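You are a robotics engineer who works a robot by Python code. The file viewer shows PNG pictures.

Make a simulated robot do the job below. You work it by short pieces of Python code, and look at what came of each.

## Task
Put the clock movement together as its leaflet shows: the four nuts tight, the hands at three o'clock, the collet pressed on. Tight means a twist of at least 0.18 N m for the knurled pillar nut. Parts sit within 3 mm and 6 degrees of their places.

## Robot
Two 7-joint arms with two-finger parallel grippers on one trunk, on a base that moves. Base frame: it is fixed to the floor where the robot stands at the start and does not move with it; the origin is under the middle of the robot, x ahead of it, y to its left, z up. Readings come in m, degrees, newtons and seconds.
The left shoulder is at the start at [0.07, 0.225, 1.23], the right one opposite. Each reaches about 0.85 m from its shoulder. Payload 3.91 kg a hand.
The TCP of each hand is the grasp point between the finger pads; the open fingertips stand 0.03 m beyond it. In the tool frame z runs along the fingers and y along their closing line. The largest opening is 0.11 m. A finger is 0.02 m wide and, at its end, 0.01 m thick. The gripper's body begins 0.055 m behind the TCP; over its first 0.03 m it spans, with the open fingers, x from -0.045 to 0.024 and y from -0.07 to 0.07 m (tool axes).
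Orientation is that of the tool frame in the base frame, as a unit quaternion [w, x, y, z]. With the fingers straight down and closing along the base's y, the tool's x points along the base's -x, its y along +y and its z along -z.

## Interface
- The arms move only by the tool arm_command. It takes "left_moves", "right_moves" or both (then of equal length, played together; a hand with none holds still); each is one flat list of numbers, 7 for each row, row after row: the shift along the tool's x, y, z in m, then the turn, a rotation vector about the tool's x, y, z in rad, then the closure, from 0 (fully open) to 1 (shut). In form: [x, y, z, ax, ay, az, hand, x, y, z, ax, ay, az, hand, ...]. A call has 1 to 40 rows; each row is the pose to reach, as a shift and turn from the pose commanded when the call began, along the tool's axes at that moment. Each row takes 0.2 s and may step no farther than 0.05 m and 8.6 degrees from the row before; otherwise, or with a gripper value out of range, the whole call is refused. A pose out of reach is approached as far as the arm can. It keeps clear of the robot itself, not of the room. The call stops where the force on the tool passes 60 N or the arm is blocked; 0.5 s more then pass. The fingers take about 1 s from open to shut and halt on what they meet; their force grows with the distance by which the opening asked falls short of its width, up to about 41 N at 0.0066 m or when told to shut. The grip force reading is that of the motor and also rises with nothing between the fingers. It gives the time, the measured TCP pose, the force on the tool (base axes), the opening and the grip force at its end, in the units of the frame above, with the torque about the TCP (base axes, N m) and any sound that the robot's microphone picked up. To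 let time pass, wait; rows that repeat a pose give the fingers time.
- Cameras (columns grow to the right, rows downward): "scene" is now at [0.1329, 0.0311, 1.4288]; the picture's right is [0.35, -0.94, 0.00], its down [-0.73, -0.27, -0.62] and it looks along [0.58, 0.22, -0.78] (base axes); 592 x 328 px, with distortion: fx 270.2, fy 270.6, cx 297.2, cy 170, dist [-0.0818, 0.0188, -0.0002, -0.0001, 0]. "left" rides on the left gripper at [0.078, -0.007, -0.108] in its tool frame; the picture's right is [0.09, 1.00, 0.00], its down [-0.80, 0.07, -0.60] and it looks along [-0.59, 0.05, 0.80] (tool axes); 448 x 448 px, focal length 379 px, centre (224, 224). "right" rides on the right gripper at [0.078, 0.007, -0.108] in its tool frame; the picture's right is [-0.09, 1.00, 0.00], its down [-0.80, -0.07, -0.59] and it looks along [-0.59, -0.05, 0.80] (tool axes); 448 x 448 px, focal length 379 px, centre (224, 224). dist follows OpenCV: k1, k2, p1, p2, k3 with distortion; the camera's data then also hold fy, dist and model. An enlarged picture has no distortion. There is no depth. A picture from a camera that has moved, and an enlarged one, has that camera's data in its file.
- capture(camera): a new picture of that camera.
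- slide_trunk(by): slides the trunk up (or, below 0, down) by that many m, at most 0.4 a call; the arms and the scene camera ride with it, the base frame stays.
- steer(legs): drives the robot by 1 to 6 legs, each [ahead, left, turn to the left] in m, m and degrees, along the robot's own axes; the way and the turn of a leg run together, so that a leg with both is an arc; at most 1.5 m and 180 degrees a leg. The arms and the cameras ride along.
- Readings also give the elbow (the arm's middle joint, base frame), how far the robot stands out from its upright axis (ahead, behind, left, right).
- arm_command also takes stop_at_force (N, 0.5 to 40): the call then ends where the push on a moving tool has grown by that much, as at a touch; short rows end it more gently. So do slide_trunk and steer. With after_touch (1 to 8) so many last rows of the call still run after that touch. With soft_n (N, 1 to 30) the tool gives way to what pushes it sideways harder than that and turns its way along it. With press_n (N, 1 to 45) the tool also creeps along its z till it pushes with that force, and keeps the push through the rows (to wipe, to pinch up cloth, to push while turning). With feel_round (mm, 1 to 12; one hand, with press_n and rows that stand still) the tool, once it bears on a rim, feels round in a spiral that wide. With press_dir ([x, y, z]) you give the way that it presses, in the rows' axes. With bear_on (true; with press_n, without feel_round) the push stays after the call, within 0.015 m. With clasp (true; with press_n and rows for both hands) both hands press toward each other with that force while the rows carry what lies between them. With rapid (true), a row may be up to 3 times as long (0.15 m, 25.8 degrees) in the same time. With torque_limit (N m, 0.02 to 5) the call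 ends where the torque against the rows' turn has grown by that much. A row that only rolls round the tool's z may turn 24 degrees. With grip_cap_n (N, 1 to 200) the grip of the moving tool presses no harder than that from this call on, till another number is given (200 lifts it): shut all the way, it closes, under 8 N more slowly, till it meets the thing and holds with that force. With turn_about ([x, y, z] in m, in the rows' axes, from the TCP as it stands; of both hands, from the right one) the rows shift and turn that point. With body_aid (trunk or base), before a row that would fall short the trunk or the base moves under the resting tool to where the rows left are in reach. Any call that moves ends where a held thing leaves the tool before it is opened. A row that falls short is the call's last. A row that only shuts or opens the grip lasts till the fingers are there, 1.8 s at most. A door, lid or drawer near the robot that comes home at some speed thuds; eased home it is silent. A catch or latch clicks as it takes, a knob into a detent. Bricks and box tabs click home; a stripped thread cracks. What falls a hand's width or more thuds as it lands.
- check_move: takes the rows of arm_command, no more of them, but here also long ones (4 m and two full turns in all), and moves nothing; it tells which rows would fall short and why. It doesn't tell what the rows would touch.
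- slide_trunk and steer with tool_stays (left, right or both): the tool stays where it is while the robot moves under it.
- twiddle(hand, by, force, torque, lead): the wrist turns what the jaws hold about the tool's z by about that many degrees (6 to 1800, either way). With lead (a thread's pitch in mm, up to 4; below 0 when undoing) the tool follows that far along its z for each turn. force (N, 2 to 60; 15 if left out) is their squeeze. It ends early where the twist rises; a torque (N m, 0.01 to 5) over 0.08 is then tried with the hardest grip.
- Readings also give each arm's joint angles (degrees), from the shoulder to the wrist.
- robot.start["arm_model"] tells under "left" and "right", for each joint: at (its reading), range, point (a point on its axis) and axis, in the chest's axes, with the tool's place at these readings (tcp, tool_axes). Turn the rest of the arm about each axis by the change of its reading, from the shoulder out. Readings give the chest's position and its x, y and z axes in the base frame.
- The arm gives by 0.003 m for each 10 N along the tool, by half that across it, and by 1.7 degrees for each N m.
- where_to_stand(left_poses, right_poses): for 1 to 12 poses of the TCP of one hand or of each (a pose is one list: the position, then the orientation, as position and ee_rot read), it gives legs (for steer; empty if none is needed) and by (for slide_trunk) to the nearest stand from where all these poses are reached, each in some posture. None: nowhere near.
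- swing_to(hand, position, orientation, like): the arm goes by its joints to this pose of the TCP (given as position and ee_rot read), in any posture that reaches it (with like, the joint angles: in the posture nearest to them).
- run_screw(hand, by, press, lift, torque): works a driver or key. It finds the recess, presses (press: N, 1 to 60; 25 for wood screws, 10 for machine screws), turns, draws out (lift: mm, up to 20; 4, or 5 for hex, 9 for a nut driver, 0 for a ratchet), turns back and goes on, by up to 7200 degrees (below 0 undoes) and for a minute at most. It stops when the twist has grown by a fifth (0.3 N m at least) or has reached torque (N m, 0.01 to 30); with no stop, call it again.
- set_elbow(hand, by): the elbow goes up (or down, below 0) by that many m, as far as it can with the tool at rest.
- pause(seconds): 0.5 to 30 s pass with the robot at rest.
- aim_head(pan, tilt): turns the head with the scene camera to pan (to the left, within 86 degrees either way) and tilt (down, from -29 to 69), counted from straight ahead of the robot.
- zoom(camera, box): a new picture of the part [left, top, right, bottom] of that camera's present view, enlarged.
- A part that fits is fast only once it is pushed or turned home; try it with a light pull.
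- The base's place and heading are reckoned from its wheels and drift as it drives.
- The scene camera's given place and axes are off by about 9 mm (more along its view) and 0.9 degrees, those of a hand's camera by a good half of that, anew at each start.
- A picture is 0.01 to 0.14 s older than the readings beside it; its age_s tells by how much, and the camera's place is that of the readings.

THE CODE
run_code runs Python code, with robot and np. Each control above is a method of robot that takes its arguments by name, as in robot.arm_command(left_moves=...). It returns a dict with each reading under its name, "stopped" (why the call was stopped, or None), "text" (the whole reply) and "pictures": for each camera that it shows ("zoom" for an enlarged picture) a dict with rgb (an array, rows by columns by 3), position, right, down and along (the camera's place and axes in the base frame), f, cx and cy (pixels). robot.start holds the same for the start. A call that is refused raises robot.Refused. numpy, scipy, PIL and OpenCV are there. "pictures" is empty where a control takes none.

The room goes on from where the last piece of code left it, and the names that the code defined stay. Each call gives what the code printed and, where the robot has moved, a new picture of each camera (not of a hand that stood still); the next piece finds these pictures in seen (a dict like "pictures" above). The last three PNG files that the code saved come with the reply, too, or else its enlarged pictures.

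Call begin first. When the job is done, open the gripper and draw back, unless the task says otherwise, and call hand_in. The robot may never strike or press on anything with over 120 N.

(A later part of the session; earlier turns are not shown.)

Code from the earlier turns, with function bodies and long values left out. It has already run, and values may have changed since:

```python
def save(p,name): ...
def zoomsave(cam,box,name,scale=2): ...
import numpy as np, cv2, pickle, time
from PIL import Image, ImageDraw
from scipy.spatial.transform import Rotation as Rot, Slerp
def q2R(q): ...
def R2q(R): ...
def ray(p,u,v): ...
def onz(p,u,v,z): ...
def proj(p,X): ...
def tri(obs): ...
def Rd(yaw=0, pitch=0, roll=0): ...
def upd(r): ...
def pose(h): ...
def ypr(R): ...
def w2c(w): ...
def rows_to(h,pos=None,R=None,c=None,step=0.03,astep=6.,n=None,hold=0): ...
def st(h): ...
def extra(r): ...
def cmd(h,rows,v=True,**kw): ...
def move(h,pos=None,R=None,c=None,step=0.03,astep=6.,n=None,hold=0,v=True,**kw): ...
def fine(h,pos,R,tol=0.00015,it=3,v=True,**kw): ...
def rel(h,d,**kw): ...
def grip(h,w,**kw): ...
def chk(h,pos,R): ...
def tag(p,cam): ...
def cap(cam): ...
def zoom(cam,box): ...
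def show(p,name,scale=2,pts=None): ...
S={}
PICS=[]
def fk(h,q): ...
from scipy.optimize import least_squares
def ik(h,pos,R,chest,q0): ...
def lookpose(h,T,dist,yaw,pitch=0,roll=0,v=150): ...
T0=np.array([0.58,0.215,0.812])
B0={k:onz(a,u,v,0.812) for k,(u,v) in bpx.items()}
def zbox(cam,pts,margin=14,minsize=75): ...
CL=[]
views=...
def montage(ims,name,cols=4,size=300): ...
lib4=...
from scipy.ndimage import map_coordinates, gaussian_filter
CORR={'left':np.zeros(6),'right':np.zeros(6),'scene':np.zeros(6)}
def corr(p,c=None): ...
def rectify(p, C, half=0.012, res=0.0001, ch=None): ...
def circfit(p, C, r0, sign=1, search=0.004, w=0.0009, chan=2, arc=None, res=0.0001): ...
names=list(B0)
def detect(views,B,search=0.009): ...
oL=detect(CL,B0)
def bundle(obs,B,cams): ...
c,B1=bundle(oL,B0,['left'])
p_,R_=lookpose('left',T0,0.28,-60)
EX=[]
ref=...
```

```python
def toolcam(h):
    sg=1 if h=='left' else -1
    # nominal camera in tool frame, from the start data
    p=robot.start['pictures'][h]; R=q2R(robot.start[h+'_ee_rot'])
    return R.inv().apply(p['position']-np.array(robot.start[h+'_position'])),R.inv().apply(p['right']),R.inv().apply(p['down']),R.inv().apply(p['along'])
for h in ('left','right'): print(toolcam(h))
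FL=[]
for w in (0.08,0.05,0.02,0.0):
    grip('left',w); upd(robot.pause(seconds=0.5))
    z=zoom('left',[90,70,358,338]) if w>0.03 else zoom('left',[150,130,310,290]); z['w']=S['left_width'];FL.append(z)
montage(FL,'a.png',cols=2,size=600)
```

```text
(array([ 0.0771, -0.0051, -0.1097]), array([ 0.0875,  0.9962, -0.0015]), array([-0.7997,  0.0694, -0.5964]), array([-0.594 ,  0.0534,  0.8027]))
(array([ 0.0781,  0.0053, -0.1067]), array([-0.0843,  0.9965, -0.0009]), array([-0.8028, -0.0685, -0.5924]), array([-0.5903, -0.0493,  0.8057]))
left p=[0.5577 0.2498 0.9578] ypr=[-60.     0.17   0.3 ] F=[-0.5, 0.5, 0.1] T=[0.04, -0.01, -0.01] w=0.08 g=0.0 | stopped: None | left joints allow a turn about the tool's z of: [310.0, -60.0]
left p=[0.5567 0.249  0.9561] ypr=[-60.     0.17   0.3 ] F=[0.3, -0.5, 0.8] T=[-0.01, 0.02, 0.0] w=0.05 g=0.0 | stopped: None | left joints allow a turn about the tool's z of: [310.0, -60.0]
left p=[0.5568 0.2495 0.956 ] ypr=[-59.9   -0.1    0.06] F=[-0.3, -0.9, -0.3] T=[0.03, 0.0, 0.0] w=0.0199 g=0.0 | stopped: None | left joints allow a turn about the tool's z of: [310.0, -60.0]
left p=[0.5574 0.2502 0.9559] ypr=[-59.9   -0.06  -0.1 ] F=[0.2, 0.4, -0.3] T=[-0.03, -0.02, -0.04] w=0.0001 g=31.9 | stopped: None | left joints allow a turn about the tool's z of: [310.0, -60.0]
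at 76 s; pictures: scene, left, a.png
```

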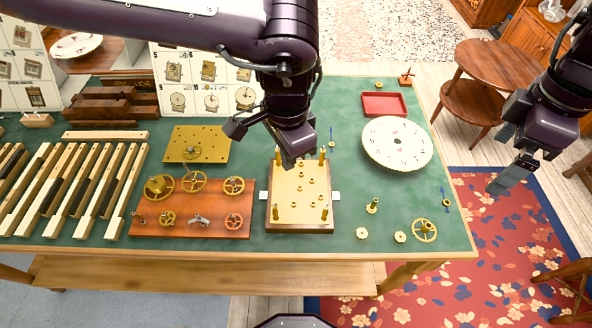

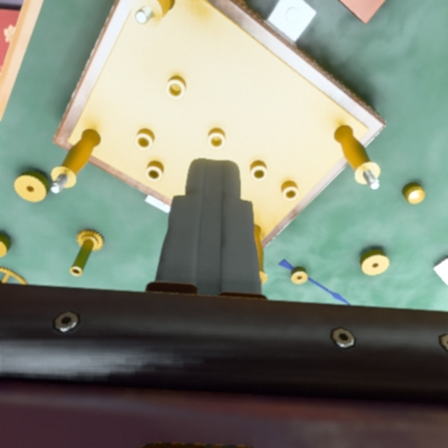

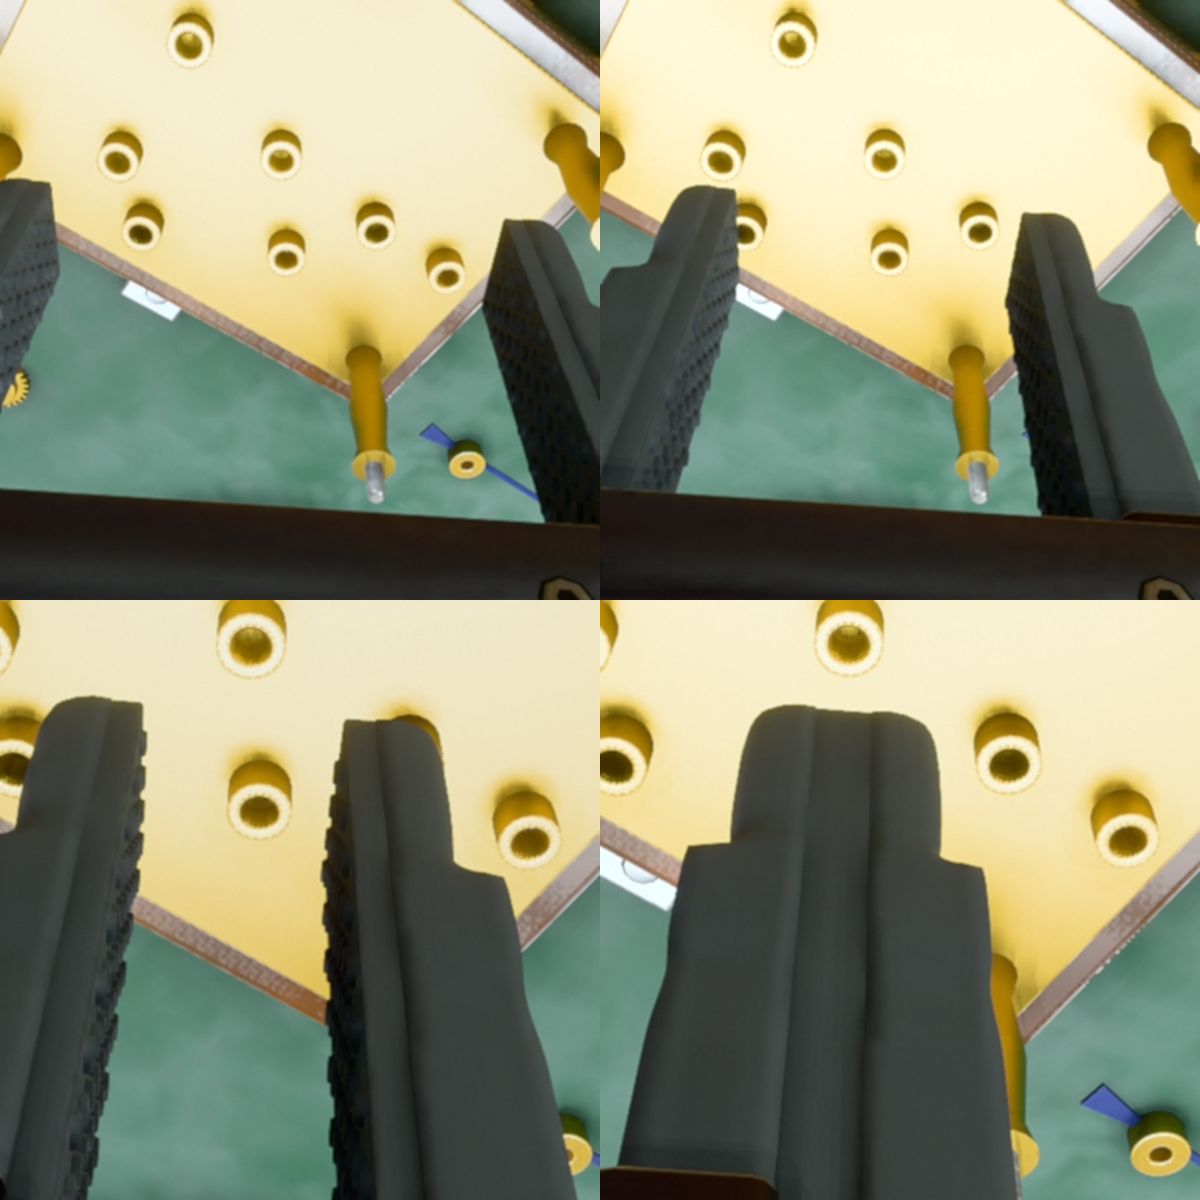

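```python
def camframe(z):
    q=dict(z);q['position']=np.zeros(3);q['right']=np.array([1.,0,0]);q['down']=np.array([0,1.,0]);q['along']=np.array([0,0,1.]);return q
def nomcam(h):
    sg=1 if h=='left' else -1
    c=np.array([0.078,-0.007*sg,-0.108]); M=np.array([[0.0865*sg,0.9963,0],[-0.801,0.0695*sg,-0.5945],[-0.5922,0.0514*sg,0.8041]]).T
    U,_,Vt=np.linalg.svd(M); return c,U@Vt
def toolpic(z,c,M):
    q=dict(z);q['position']=c;q['right'],q['down'],q['along']=M.T;return q
def fingerzooms(h,ws):
    out=[]
    for w in ws:
        grip(h,w,v=False); upd(robot.pause(seconds=0.5))
        for s in (-1,1):
            q=toolpic({'f':378.7,'cx':224,'cy':224},*nomcam(h))
            u,v=proj(q,[0,s*w/2,0.03]); v-=6
            z=zoom(h,[u-37.3,v-37.3,u+37.3,v+37.3]); z['w']=S[h+'_width'];z['s']=s;out.append(z)
    return out
FZ=fingerzooms('left',(0.04,0.07,0.10))
def gridimg(z,scale=1,step=50):
    im=Image.fromarray(np.asarray(z['rgb']).astype(np.uint8)).resize((448*scale,448*scale),Image.LANCZOS)
    return np.array(im)
ims=[(255*(np.asarray(z['rgb'])/255.)**0.6) for z in FZ]
montage([ims[i] for i in (0,2,4,1,3,5)],'a.png',cols=3,size=448)
for z in FZ: print(z['w'],z['s'],z['f'],z['cx'],z['cy'])
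```

```text
0.0398 -1 2274.2 510.5 557.3
0.0398 1 2274.2 -64.9 513.5
0.0697 -1 2274.2 729.7 574.1
0.0697 1 2274.2 -276.8 497.2
0.1001 -1 2274.2 951.8 590.9
0.1001 1 2274.2 -487.0 481.6
at 81 s; pictures: scene, left, a.png
```

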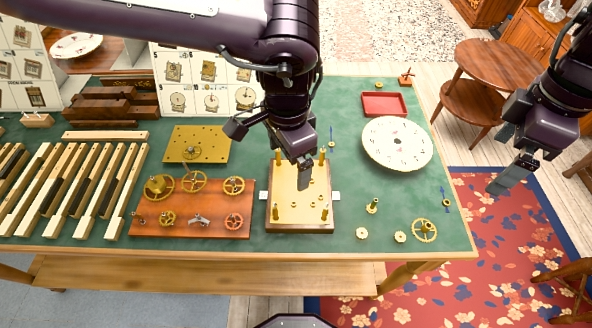

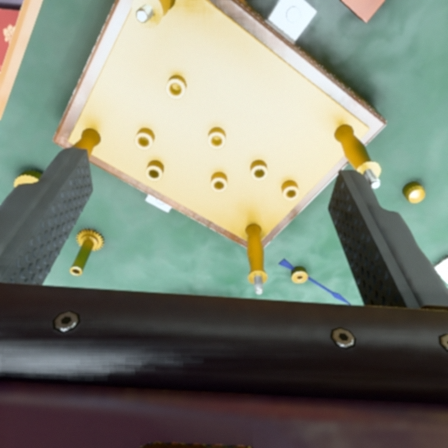

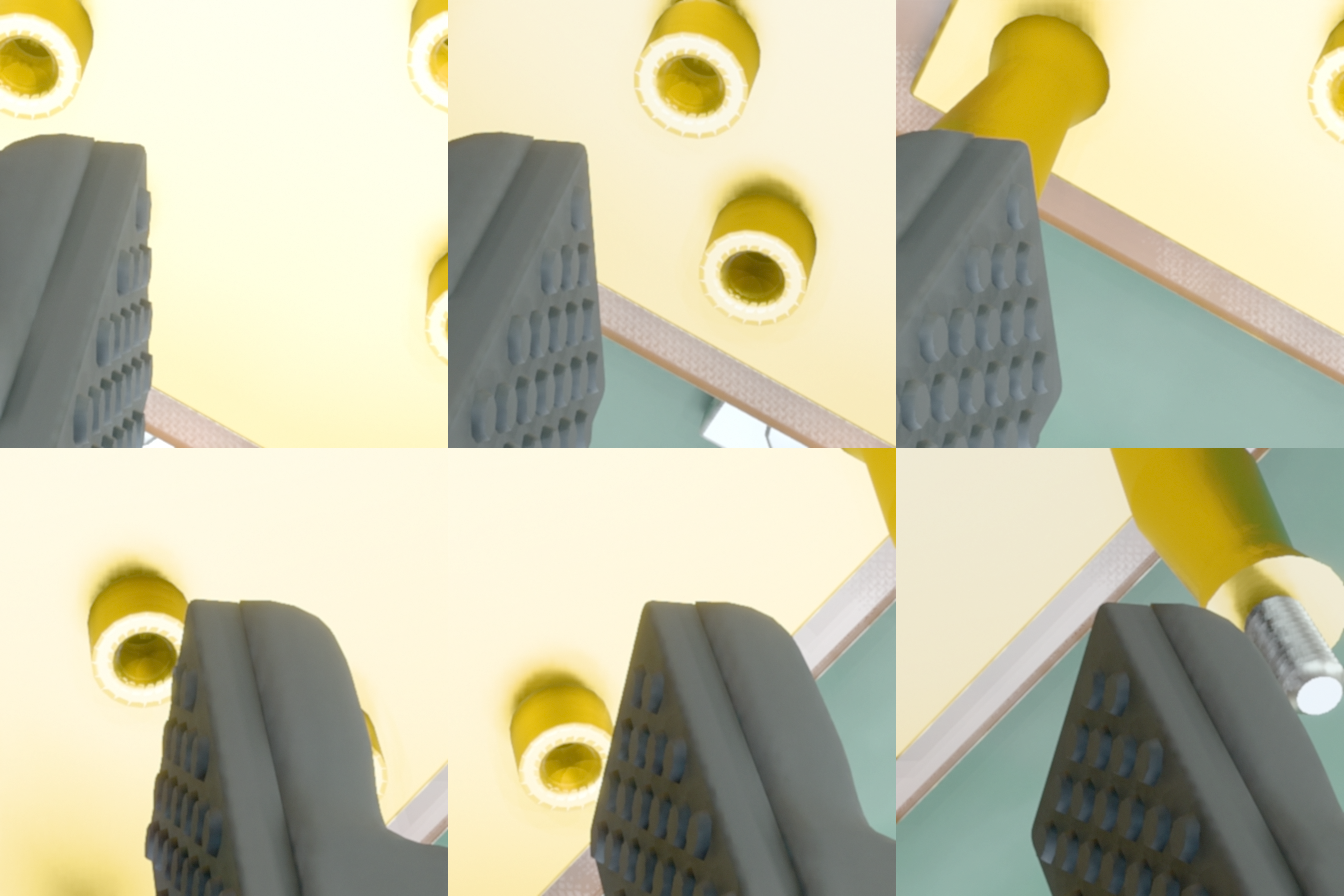

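```python
grip('left',0.11,v=False)
move('left',[0.56,0.50,1.02],Rd(-60))
CR=[]
viewsR=[(60,0,0,.29),(30,0,0,.28),(90,0,0,.28),(120,0,0,.27),(150,0,0,.29),(120,15,0,.30),(90,-10,0,.30),(60,-12,0,.31),(60,0,15,.30),(60,0,-15,.30),(45,0,0,.36),(75,0,0,.34),(60,0,0,.28)]
move('right',[0.54,0.10,1.0],Rd(60))
for yaw,pi,ro,d in viewsR:
    p_,R_=lookpose('right',T0+[0,0,0.005],d,yaw,pi,ro)
    t=robot.check_move(right_moves=rows_to('right',p_,R_))['text']
    if not t.startswith('every'): print('skip',yaw,pi,ro,t[:200]); continue
    move('right',p_,R_,hold=2,v=False)
    upd(robot.pause(seconds=0.6))
    CR.append(zbox('right',list(B1.values()),margin=24))
FZR=fingerzooms('right',(0.04,0.07,0.10))
ims=[(255*(np.asarray(z['rgb'])/255.)**0.6) for z in FZR]
montage([ims[i] for i in (0,2,4,1,3,5)],'a.png',cols=3,size=448)
montage(CR,'b.png',cols=5,size=240)
print(st('right'),S['right_joint angles'])
```

```text
left p=[0.5601 0.5017 1.0198] ypr=[-60.1   -0.31  -0.08] F=[0.0, -0.5, 0.3] T=[0.03, 0.02, 0.02] w=0.1102 g=0.0 | stopped: None | left joints allow a turn about the tool's z of: [250.0, -90.0]
right p=[0.5411 0.097  1.0018] ypr=[60.1  -0.11  0.2 ] F=[-0.6, -0.5, 0.4] T=[-0.01, -0.04, -0.02] w=0.1101 g=0.0 | stopped: None | right joints allow a turn about the tool's z of: [60.0, -290.0]
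right p=[0.5546 0.1809 0.9608] ypr=[60.51 -0.41  0.02] F=[-0.2, 0.2, -0.2] T=[0.01, 0.0, 0.02] w=0.0998 g=0.1 [125.6, 20.5, -119.0, 109.7, -63.2, 25.8, 116.8]
at 122 s; pictures: scene, right, left, a.png, b.png
```

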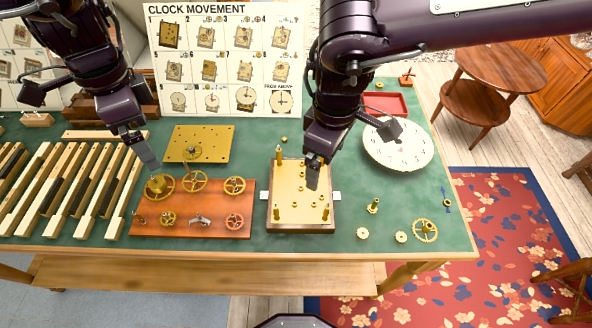

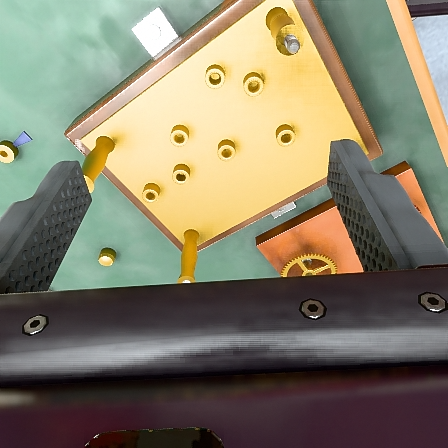

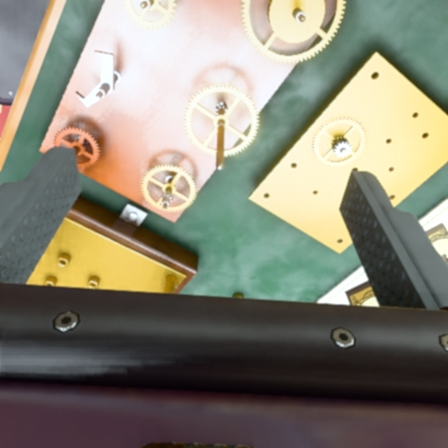

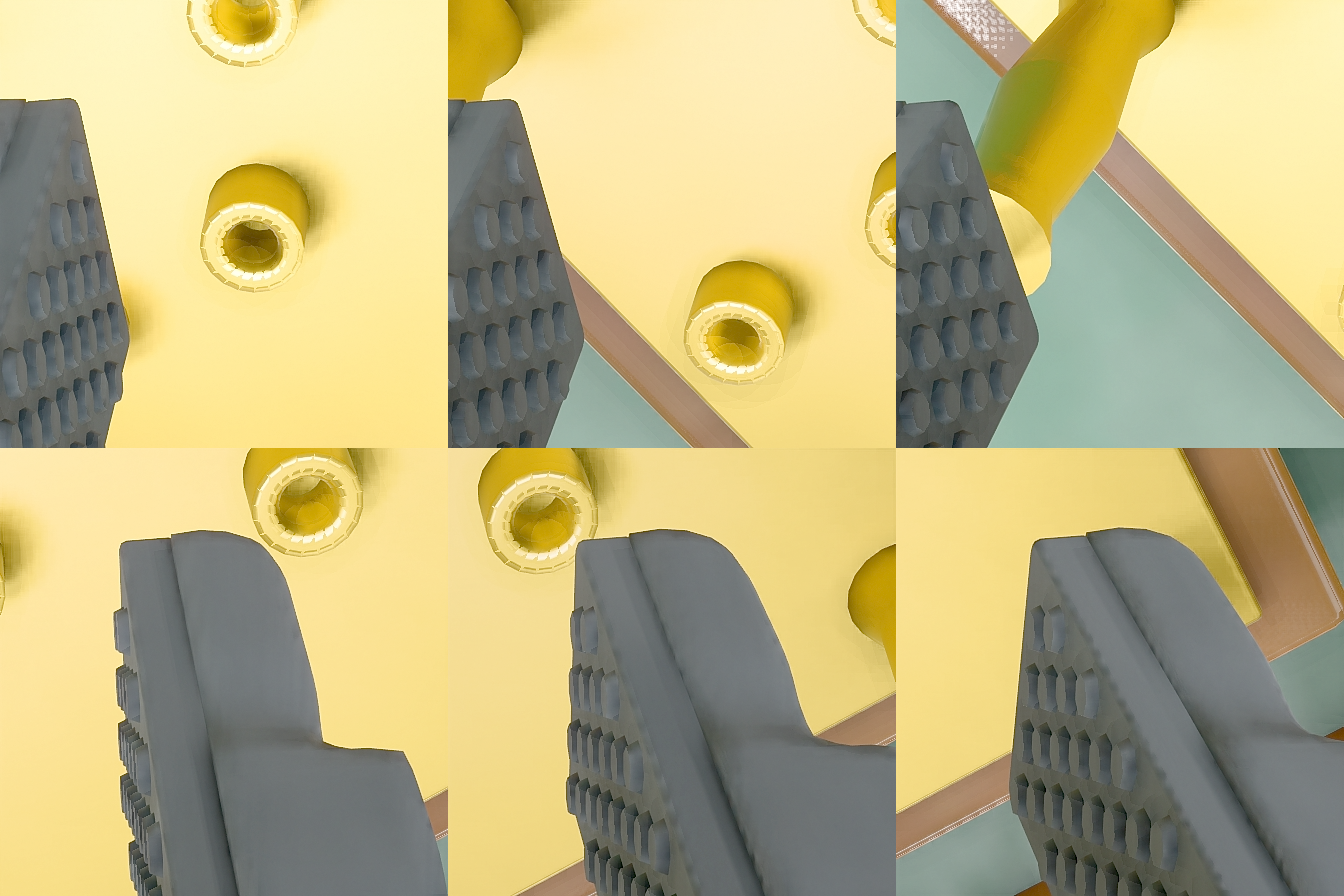

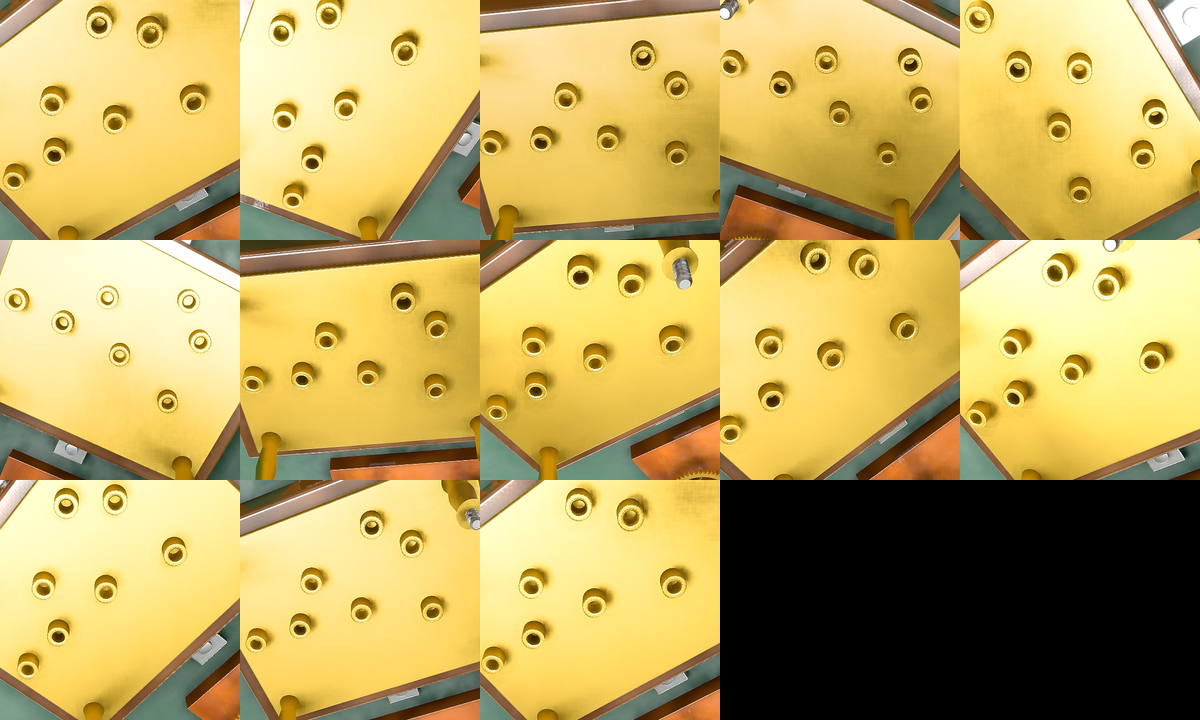

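```python
NOM={}
for h in ('left','right'):
    ps=[p for p in PICS if p['cam']==h]
    seenp={};
    for p in ps: seenp[tuple(p['position'])]=p
    ps=list(seenp.values())
    cs=np.array([p['tR'].inv().apply(p['position']-p['tp']) for p in ps])
    Ms=Rot.concatenate([p['tR'].inv()*Rot.from_matrix(np.stack([p['right'],p['down'],p['along']],1)) for p in ps])
    NOM[h]=(cs.mean(0),Ms.mean().as_matrix())
    print(h,len(ps),cs.mean(0),cs.std(0),np.degrees((Ms.mean().inv()*Ms).as_rotvec().std(0)));print(NOM[h][1].T)
CORR['left']=np.zeros(6)
B2={k:np.array([*B0[k][:2],0.818]) for k in names}
def detect2(views,B,search=0.012):
    obs=[]
    for p0 in views:
        p=corr(p0);row=[]
        sh=np.median([circfit(p,B[k],0.0039,search=search)[0]-B[k] for k in names],0)
        for k in names:
            X,r,e=circfit(p,B[k]+sh,0.0039,search=0.003)
            uv=proj(p,X)
            ok=0.0034<r<0.0047 and e<0.00016 and uv.min()>20 and uv.max()<428
            row.append(f"{r*1000:.2f}/{e*1000:.2f}{'' if ok else '!'}")
            if ok: obs.append((p0,k,uv))
        print(p0['id'],sh,' '.join(row))
    return obs
oR=detect2(CR,B2); oL=detect2(CL+EX[:3],B2)
```

```text
left 27 [ 0.0782 -0.006  -0.1091] [0.0008 0.001  0.0008] [0.0514 0.0965 0.0779]
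[[ 0.0874  0.9962  0.0005]
 [-0.8011  0.0706 -0.5944]
 [-0.5922  0.0516  0.8042]]
right 16 [ 0.0781  0.0063 -0.1079] [0.0007 0.0009 0.0007] [0.1123 0.0867 0.079 ]
[[-0.0883  0.9961  0.0002]
 [-0.8008 -0.0708 -0.5947]
 [-0.5923 -0.0527  0.804 ]]
46 [ 0.0056 -0.0031  0.    ] 3.90/0.06 3.82/0.08 3.98/0.11 3.92/0.06 3.91/0.09 3.85/0.08 3.78/0.09
48 [ 0.0029 -0.0036  0.    ] 3.90/0.08 3.90/0.09 4.00/0.12 3.93/0.03 3.86/0.06 3.85/0.08 3.77/0.11
50 [0.0097 0.0019 0.    ] 3.88/0.05 3.84/0.07 3.87/0.06 3.95/0.09 3.88/0.06 3.84/0.07 3.81/0.08!
52 [0.0095 0.0072 0.    ] 3.85/0.05 3.82/0.08 3.89/0.05 3.94/0.07 3.91/0.08 3.88/0.05 3.87/0.05!
54 [0.0071 0.0101 0.    ] 3.87/0.08 3.84/0.05 3.90/0.07 3.90/0.05 3.89/0.06 3.88/0.06 3.87/0.06
56 [0.0096 0.0053 0.    ] 3.94/0.06 3.98/0.10 3.95/0.03 3.94/0.05 3.94/0.05 3.94/0.03 3.93/0.05
58 [0.0092 0.0025 0.    ] 3.77/0.05 3.78/0.05 3.83/0.03 3.88/0.06 3.82/0.06 3.75/0.09 3.73/0.08
60 [ 0.0069 -0.0011  0.    ] 3.79/0.06 3.75/0.06 3.81/0.08 3.84/0.06 3.76/0.09 3.78/0.07 3.72/0.09
62 [ 0.0066 -0.0026  0.    ] 3.82/0.05 3.77/0.04 3.88/0.05 3.91/0.05 3.85/0.05 3.79/0.06 3.76/0.06!
64 [ 0.0094 -0.0021  0.    ] 3.93/0.07 3.87/0.12 3.95/0.07 3.98/0.05 3.91/0.08 3.80/0.11 3.79/0.07
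66 [ 0.0052 -0.0047  0.    ] 3.88/0.05 3.84/0.09 3.92/0.05 3.89/0.03 3.85/0.08 3.81/0.08 3.81/0.08
68 [ 0.0083 -0.0012  0.    ] 3.83/0.05 3.83/0.08 3.91/0.05 3.91/0.05 3.87/0.07 3.81/0.06 3.76/0.08
70 [ 0.0068 -0.0021  0.    ] 3.89/0.05 3.83/0.09 4.34/0.09 3.94/0.06 3.87/0.09 3.81/0.08 3.85/0.09
8 [0.0005 0.0005 0.    ] 3.97/0.03 3.89/0.07 3.88/0.05 3.88/0.05 3.89/0.05 3.87/0.05 3.88/0.05
10 [0.0045 0.001  0.    ] 3.98/0.05 3.86/0.05 3.95/0.05 3.88/0.05 3.87/0.05 3.82/0.08 3.74/0.11
12 [-0.0008  0.0006  0.    ] 3.93/0.03 3.92/0.05 3.89/0.06 3.81/0.06 3.86/0.05 3.90/0.05 3.90/0.05
14 [-0.006   0.0039  0.    ] 3.87/0.03! 3.89/0.03 3.80/0.08 3.78/0.06 3.85/0.08 3.95/0.05 3.95/0.05
16 [-0.0042  0.005   0.    ] 3.87/0.06 3.89/0.05 3.83/0.05 3.80/0.05 3.90/0.03 3.94/0.05 4.01/0.05
18 [-0.0026  0.0062  0.    ] 4.03/0.05 4.03/0.05 3.97/0.05 3.95/0.05 3.98/0.03 3.96/0.03 3.96/0.04
20 [ 0.0023 -0.0011  0.    ] 3.90/0.05 3.86/0.05 3.83/0.08 3.76/0.08 3.83/0.06 3.82/0.05 3.80/0.06
22 [-0.001  -0.0006  0.    ] 3.91/0.05 3.90/0.05 3.84/0.08 3.88/0.09 3.86/0.08 3.88/0.04 3.89/0.03
24 [0.0039 0.0016 0.    ] 3.92/0.03 3.81/0.05 3.87/0.03 3.83/0.04 3.85/0.07 3.70/0.05 3.62/0.08
25 [0.0002 0.0002 0.    ] 3.97/0.05 3.94/0.05 3.65/0.08! 3.86/0.03 3.88/0.05 3.86/0.03 3.90/0.05
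26 [0.0003 0.0002 0.    ] 3.98/0.03 3.93/0.06 3.49/0.08! 3.88/0.04 3.90/0.03 3.90/0.04 3.88/0.05
27 [0.0014 0.0002 0.    ] 3.98/0.03 3.93/0.03 3.54/0.09! 3.90/0.05 3.89/0.05 3.89/0.04 3.90/0.05
at 122 s; pictures: none, as the robot has not moved
```

```python
fing={'left':[(FZ[0],1,146,145),(FZ[2],1,138,143),(FZ[2],-1,157,388),(FZ[4],1,132,142),(FZ[4],-1,166,385),(FZ[1],1,189,152),(FZ[3],1,198,153),(FZ[3],-1,142,397),(FZ[5],1,205,155),(FZ[5],-1,135,397)],
'right':[(FZR[0],1,77,99),(FZR[0],-1,130,342),(FZR[2],1,68,100),(FZR[2],-1,137,341),(FZR[4],1,59,101),(FZR[4],-1,144,337),(FZR[1],1,120,93),(FZR[3],1,129,93),(FZR[5],1,136,92),(FZR[5],-1,114,360)]}
def handprior(p):
    h=p['cam'];c0,M0=NOM[h]
    M=np.stack([p['right'],p['down'],p['along']],1);U,_,Vt=np.linalg.svd(M);M=U@Vt
    R=M@M0.T
    return 0.5*(p['tp']+np.array(p['position'])-R@c0),R
def joint(obs,usef=True):
    ids=sorted({o[0]['id'] for o in obs}); pri={i:handprior(PICS[i]) for i in ids}
    def unpack(x):
        cam={h:(NOM[h][0]+x[6*i:6*i+3],NOM[h][1]@Rot.from_rotvec(x[6*i+3:6*i+6]).as_matrix()) for i,h in enumerate(('left','right'))}
        y=x[12:27];Bx={k:np.array([y[2*i],y[2*i+1],y[-1]]) for i,k in enumerate(names)}
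        return cam,Bx,x[27:30],x[30:].reshape(-1,6)
    def f(x):
        cam,Bx,fp,dv=unpack(x);r=[];P_={}
        for i,d in zip(ids,dv):
            t,R=pri[i];R=Rot.from_rotvec(d[3:]).as_matrix()@R;c_,M=cam[PICS[i]['cam']]
            P_[i]=toolpic(PICS[i],t+d[:3]+R@c_,R@M)
        for p0,k,uv in obs:
            p=P_[p0['id']]; r+=list((proj(p,Bx[k])-uv)/p['f']*np.linalg.norm(Bx[k]-p['position'])/0.00007)
        r+=list((dv[:,:3]/0.0007).ravel())+list((dv[:,3:]/0.0012).ravel())
        for h in fing:
            for z,sx,u,v in fing[h]:
                r+=list((proj(toolpic(z,*cam[h]),[sx*fp[0],z['s']*(z['w']/2+fp[1]),fp[2]])-[u,v])/(2.5 if usef else 1e4))
        r+=[(fp[0]-0.01)/0.002,fp[1]/0.001,(fp[2]-0.03)/0.0005]
        r+=list(x[[0,1,2,6,7,8]]/0.005)+list(x[[3,4,5,9,10,11]]/0.01)
        return np.array(r)
    x0=np.r_[np.zeros(12),np.array([B2[k][:2] for k in names]).ravel(),0.818,0.01,0,0.03,np.zeros(6*len(ids))]
    s=least_squares(f,x0,loss='soft_l1',f_scale=2,x_scale=0.001,max_nfev=40)
    cam,Bx,fp,dv=unpack(s.x);cov=np.linalg.inv(s.jac.T@s.jac)
    print('x',s.x[:12],'\nsd',np.sqrt(np.diag(cov))[:12],'\nfp',fp,'\nview sd',dv.std(0),'img rms',s.fun[:2*len(obs)].std()*0.07)
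    n=2*len(obs)+6*len(ids);print('fing res',(s.fun[n:n+40]*2.5).round(1))
    for k in Bx: print(k,Bx[k])
    return cam,Bx,dv
camA,BA,_=joint(oL+oR,False)
CAM,B,dv=joint(oL+oR,True)
print(CAM)
```

```text
x [ 0.0005  0.0046  0.0026 -0.0018 -0.0062 -0.0039 -0.0023  0.0064  0.0005 -0.0118  0.0085 -0.004 ] 
sd [0.0009 0.0006 0.0019 0.0011 0.0023 0.0029 0.0009 0.0006 0.002  0.001  0.0024 0.0029] 
fp [0.01 0.   0.03] 
view sd [0.0005 0.0003 0.0004 0.0003 0.0004 0.001 ] img rms 0.03348408955489007
fing res [ 0. -0.  0. -0.  0.  0.  0. -0.  0.  0. -0. -0. -0. -0. -0. -0. -0. -0. -0. -0.  0. -0.  0. -0.  0. -0.  0. -0.  0. -0.  0. -0. -0. -0.  0. -0.  0. -0.  0.
 -0.]
barrel [0.5326 0.2386 0.8242]
centre [0.573  0.2249 0.8242]
red [0.5327 0.1959 0.8242]
fly [0.5503 0.1781 0.8242]
third [0.5939 0.1971 0.8242]
esc [0.612  0.222  0.8242]
anchor [0.6417 0.2221 0.8242]
x [ 0.0014  0.0046  0.0014 -0.0015 -0.0064 -0.0041 -0.0011  0.0072 -0.0005 -0.0123  0.0079 -0.0042] 
sd [0.0003 0.0002 0.0007 0.0011 0.0011 0.001  0.0003 0.0002 0.0007 0.0009 0.0011 0.001 ] 
fp [0.0098 0.0008 0.0297] 
view sd [0.0005 0.0004 0.0004 0.0003 0.0004 0.001 ] img rms 0.0339472269551546
fing res [  1.7  -0.4   1.9  -0.3   1.3   4.8  -2.8  -1.7  -1.6   7.8   0.   -0.3  -1.4   0.6  -1.9  -4.4   2.6   1.2   0.8  -4.   -0.1  -1.2  -0.1   0.5  -0.4  -1.8
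  -0.8  -0.3   1.7  -2.1   0.4   2.3   0.8   2.    1.5   1.5   1.1   2.1  -1.6 -10.3]
barrel [0.5319 0.2388 0.8233]
centre [0.5727 0.2249 0.8233]
red [0.5321 0.1957 0.8233]
fly [0.5498 0.1778 0.8233]
third [0.5938 0.197  0.8233]
esc [0.612  0.222  0.8233]
anchor [0.642  0.2221 0.8233]
{'left': (array([ 0.0796, -0.0014, -0.1077]), array([[ 0.0869, -0.7998, -0.5939],
       [ 0.9962,  0.0746,  0.0452],
       [ 0.0081, -0.5956,  0.8032]])), 'right': (array([ 0.0771,  0.0135, -0.1084]), array([[-0.0802, -0.7939, -0.6028],
       [ 0.9968, -0.0661, -0.0456],
       [-0.0036, -0.6045,  0.7966]]))}
at 122 s; pictures: none, as the robot has not moved
```

```python
lib5=r'''
def camof(p,hp=None):
    t,R=handprior(p) if hp is None else hp
    c_,M=CAM[p['cam']]
    q=toolpic(p,t+R@c_,R@M); q['hp']=(t,R); return q
def nowcam(h):
    t,R=pose(h);R=R.as_matrix();c_,M=CAM[h]
    return toolpic({'f':378.7,'cx':224,'cy':224},t+R@c_,R@M)
def zat(h,pts,margin=10,minsize=74.7):
    uv=proj(nowcam(h),np.array(pts,float).reshape(-1,3)); lo=uv.min(0);hi=uv.max(0)
    s=min(max((hi-lo).max()+2*margin,minsize),446); m=np.clip((lo+hi)/2,s/2+.01,448-s/2-.01)
    return camof(zoom(h,[m[0]-s/2,m[1]-s/2,m[0]+s/2,m[1]+s/2]))
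def go(h,pos,R,v=False,**kw):
    t=robot.check_move(**{h+'_moves':rows_to(h,pos,R,step=kw.get('step',0.03))})['text']
    if not t.startswith('every'): print('NOT DONE:',t[:260]); return None
    r=move(h,pos,R,hold=2,v=v,**kw); upd(robot.pause(seconds=0.5)); return r
def vplane(p,C,w=0.035,z0=0.785,z1=0.90,res=0.0002,grid=True):
    # picture unrolled on the upright plane through C that faces the camera
    d=np.array(C[:2])-p['position'][:2];d/=np.linalg.norm(d);r=np.array([d[1],-d[0],0])
    s=np.arange(-w,w+1e-9,res);zz=np.arange(z1,z0-1e-9,-res)
    X=np.array([C[0],C[1],0])+s[None,:,None]*r+zz[:,None,None]*np.array([0,0,1.])
    uv=proj(p,X).astype(np.float32)
    im=cv2.remap(np.ascontiguousarray(p['rgb']).astype(np.uint8),uv[...,0],uv[...,1],cv2.INTER_CUBIC)
    if grid:
        for z in np.arange(np.ceil(z0*100)/100,z1,0.01):
            y=int(round((z1-z)/res));cv2.line(im,(0,y),(14,y),(255,0,0),1);cv2.putText(im,f"{z*1000:.0f}",(15,y+4),0,0.38,(255,0,0),1)
            x=int(round(w/res));cv2.line(im,(x-2,y),(x+2,y),(255,0,0),1)
    return im
def hcat(ims,name,rows=1):
    n=(len(ims)+rows-1)//rows
    H=max(i.shape[0] for i in ims);W=max(i.shape[1] for i in ims)
    M=np.zeros((H*rows,W*n,3),np.uint8)
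    for k,i in enumerate(ims): M[(k//n)*H:(k//n)*H+i.shape[0],(k%n)*W:(k%n)*W+i.shape[1]]=i
    Image.fromarray(M).save(name)
'''
open('lib5.py','w').write(lib5); exec(lib5)
grip('right',0.11,v=False)
move('right',[0.56,-0.02,1.03],Rd(60))
p_,R_=lookpose('left',[0.54,0.47,0.83],0.33,-15,-10);print(p_)
go('left',p_,R_,v=True)
a=camof(cap('left'));show(a,'a.png')
```

```text
right p=[ 0.5585 -0.0219  1.0313] ypr=[59.9   0.16 -0.04] F=[-0.2, 0.1, 0.2] T=[0.02, -0.02, -0.04] w=0.1096 g=0.2 | stopped: None | right joints allow a turn about the tool's z of: [80.0, -260.0]
[0.4473 0.4899 1.0065]
left p=[0.4493 0.4922 1.0089] ypr=[-15.09 -10.09  -0.17] F=[0.6, 0.2, 0.1] T=[0.02, -0.01, 0.01] w=0.1102 g=0.1 | stopped: None | left joints allow a turn about the tool's z of: [0.0, 0.0]
at 127 s; pictures: scene, right, left, a.png
```

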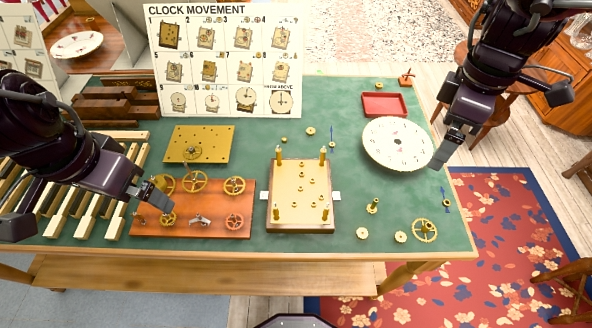

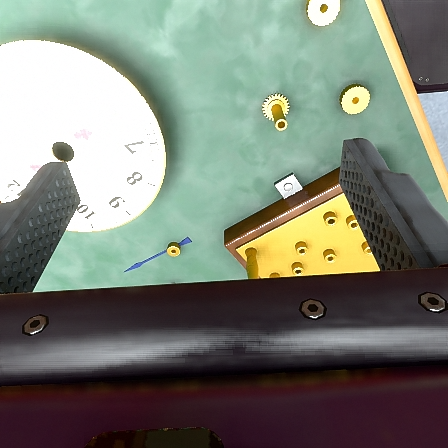

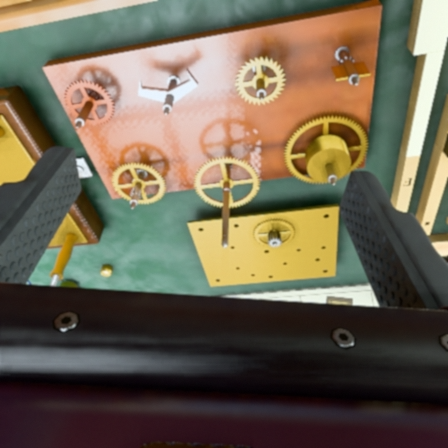

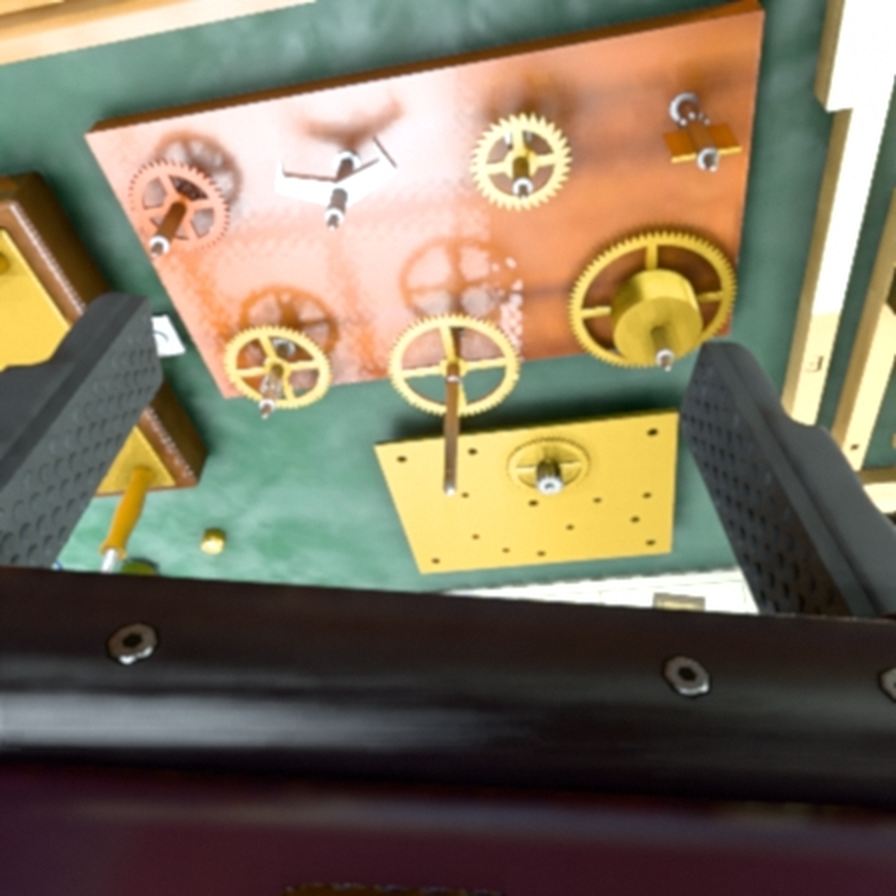

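```python
cen={'red':(88,104),'anchor':(169,92),'esc':(260,80),'fly':(349,68),'third':(138,185),'centre':(227,200),'barrel':(327,152)}
W={k:[] for k in cen}
for k,(u,v) in cen.items():
    s=37.4 if k not in('centre','barrel') else 54
    W[k].append(camof(zoom('left',[u-s,v-s,u+s,v+s])))
hcat([np.asarray(W[k][0]['rgb'])[::-1,::-1] for k in cen],'a.png',rows=2)
p_,R_=lookpose('left',[0.54,0.47,0.83],0.33,-95,-18);print(p_)
go('left',p_,R_,v=True)
```

```text
[0.5456 0.5883 0.9916]
NOT DONE: left hand would fall short: row 4, 5, 6 (row 4: joint 1, 3, 5 at its end (1 is at the shoulder); short by 0.011 m and 6.0 degrees; another posture of the arm reaches the last pose; with body_aid the robot looks for a place from which the rows are in reach)
at 127 s; pictures: scene, a.png
```

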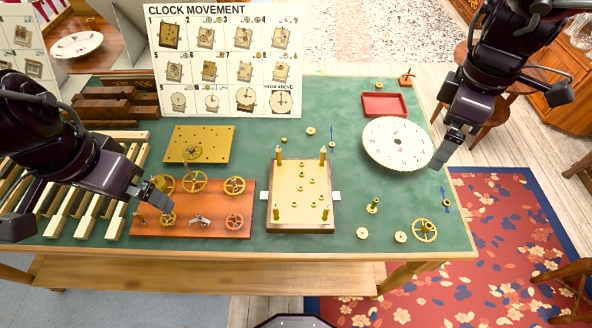

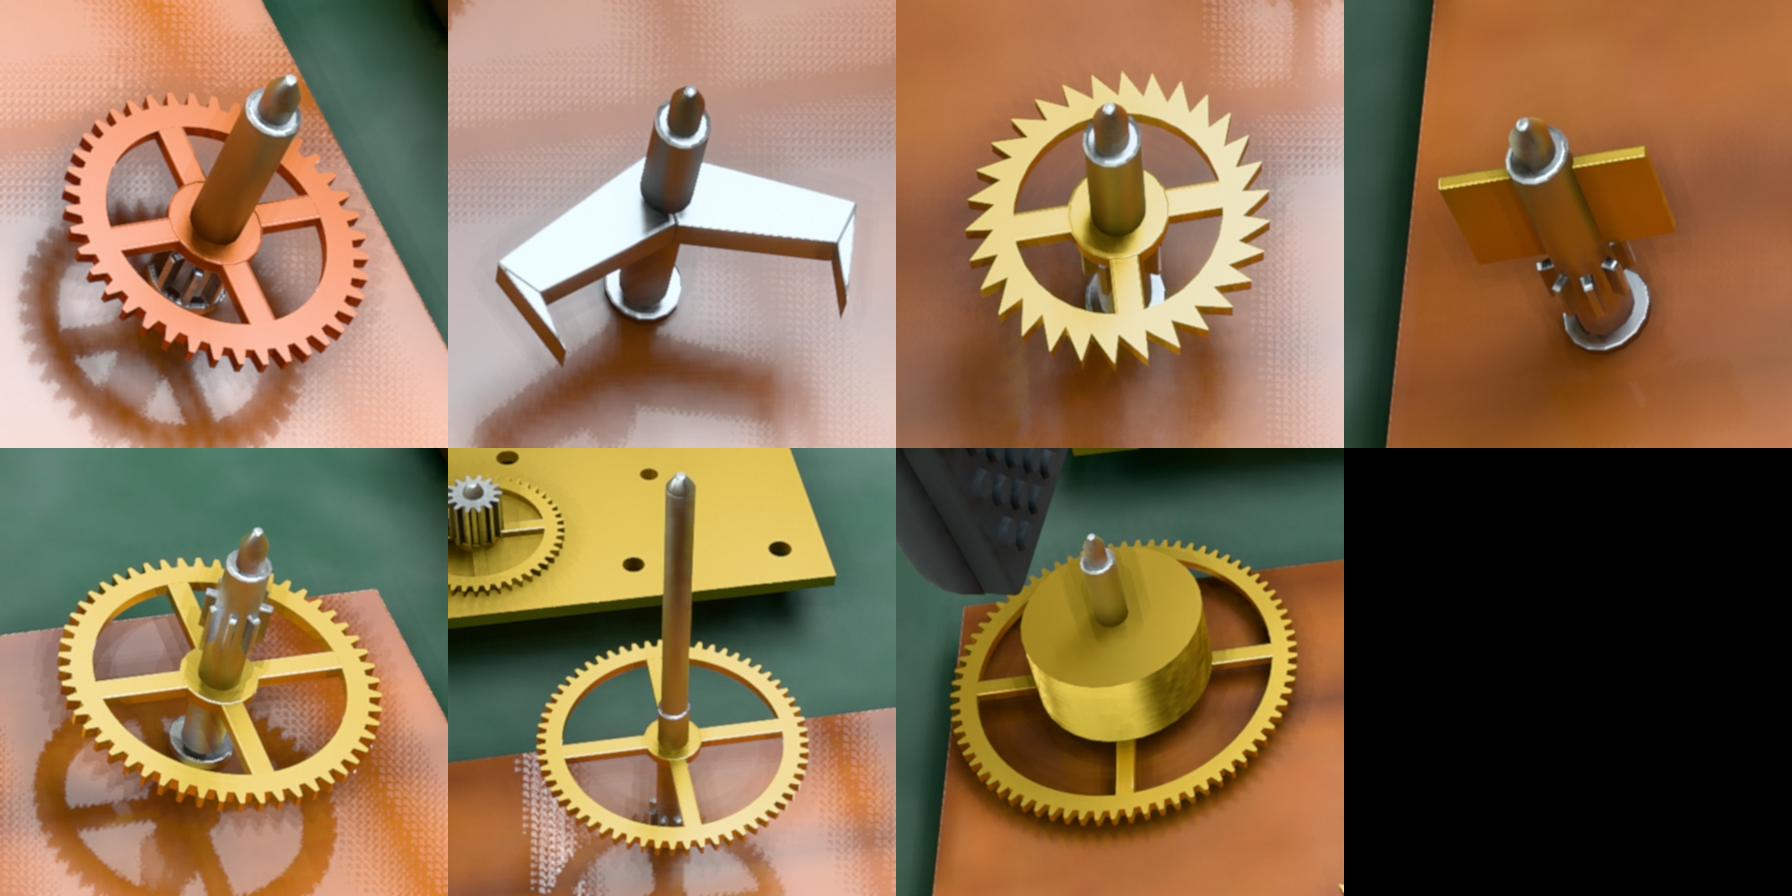

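```python
tips0={'red':(290,79),'anchor':(241,90),'esc':(215,107),'fly':(178,124),'third':(257,83),'centre':(232,28),'barrel':(196,89)}
TO={k:[(W[k][0],447-u,447-v)] for k,(u,v) in tips0.items()}
TIP={k:onz(*TO[k][0],0.852 if k!='centre' else 0.905) for k in tips0}
move('left',[0.55,0.5,1.02],Rd(-60),v=False)
for i,(yaw,pi,d) in enumerate([(-95,-8,0.33),(-165,-8,0.33)]):
    p_,R_=lookpose('left',[0.54,0.47,0.83],d,yaw,pi);print(p_)
    if go('left',p_,R_,v=True) is None: continue
    for k in cen:
        W[k].append(zat('left',[TIP[k],[TIP[k][0],TIP[k][1],0.80]],margin=12,minsize=90 if k=='barrel' else 74.7))
    hcat([np.asarray(W[k][-1]['rgb'])[::-1,::-1] for k in cen],'ab'[i]+'.png',rows=2)
```

```text
[0.543  0.5586 1.0097]
left p=[0.5445 0.5585 1.0118] ypr=[-95.03  -8.03  -0.05] F=[0.8, 0.9, 0.0] T=[0.0, -0.01, -0.02] w=0.1102 g=0.1 | stopped: None | left joints allow a turn about the tool's z of: [200.0, -130.0]
[0.6243 0.4975 1.0097]
left p=[0.6229 0.4954 1.0089] ypr=[-164.78   -8.3    -0.18] F=[0.4, 0.9, -0.3] T=[-0.01, -0.01, 0.01] w=0.1102 g=0.0 | stopped: None | left joints allow a turn about the tool's z of: [140.0, -200.0]
at 136 s; pictures: scene, left, a.png, b.png
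```

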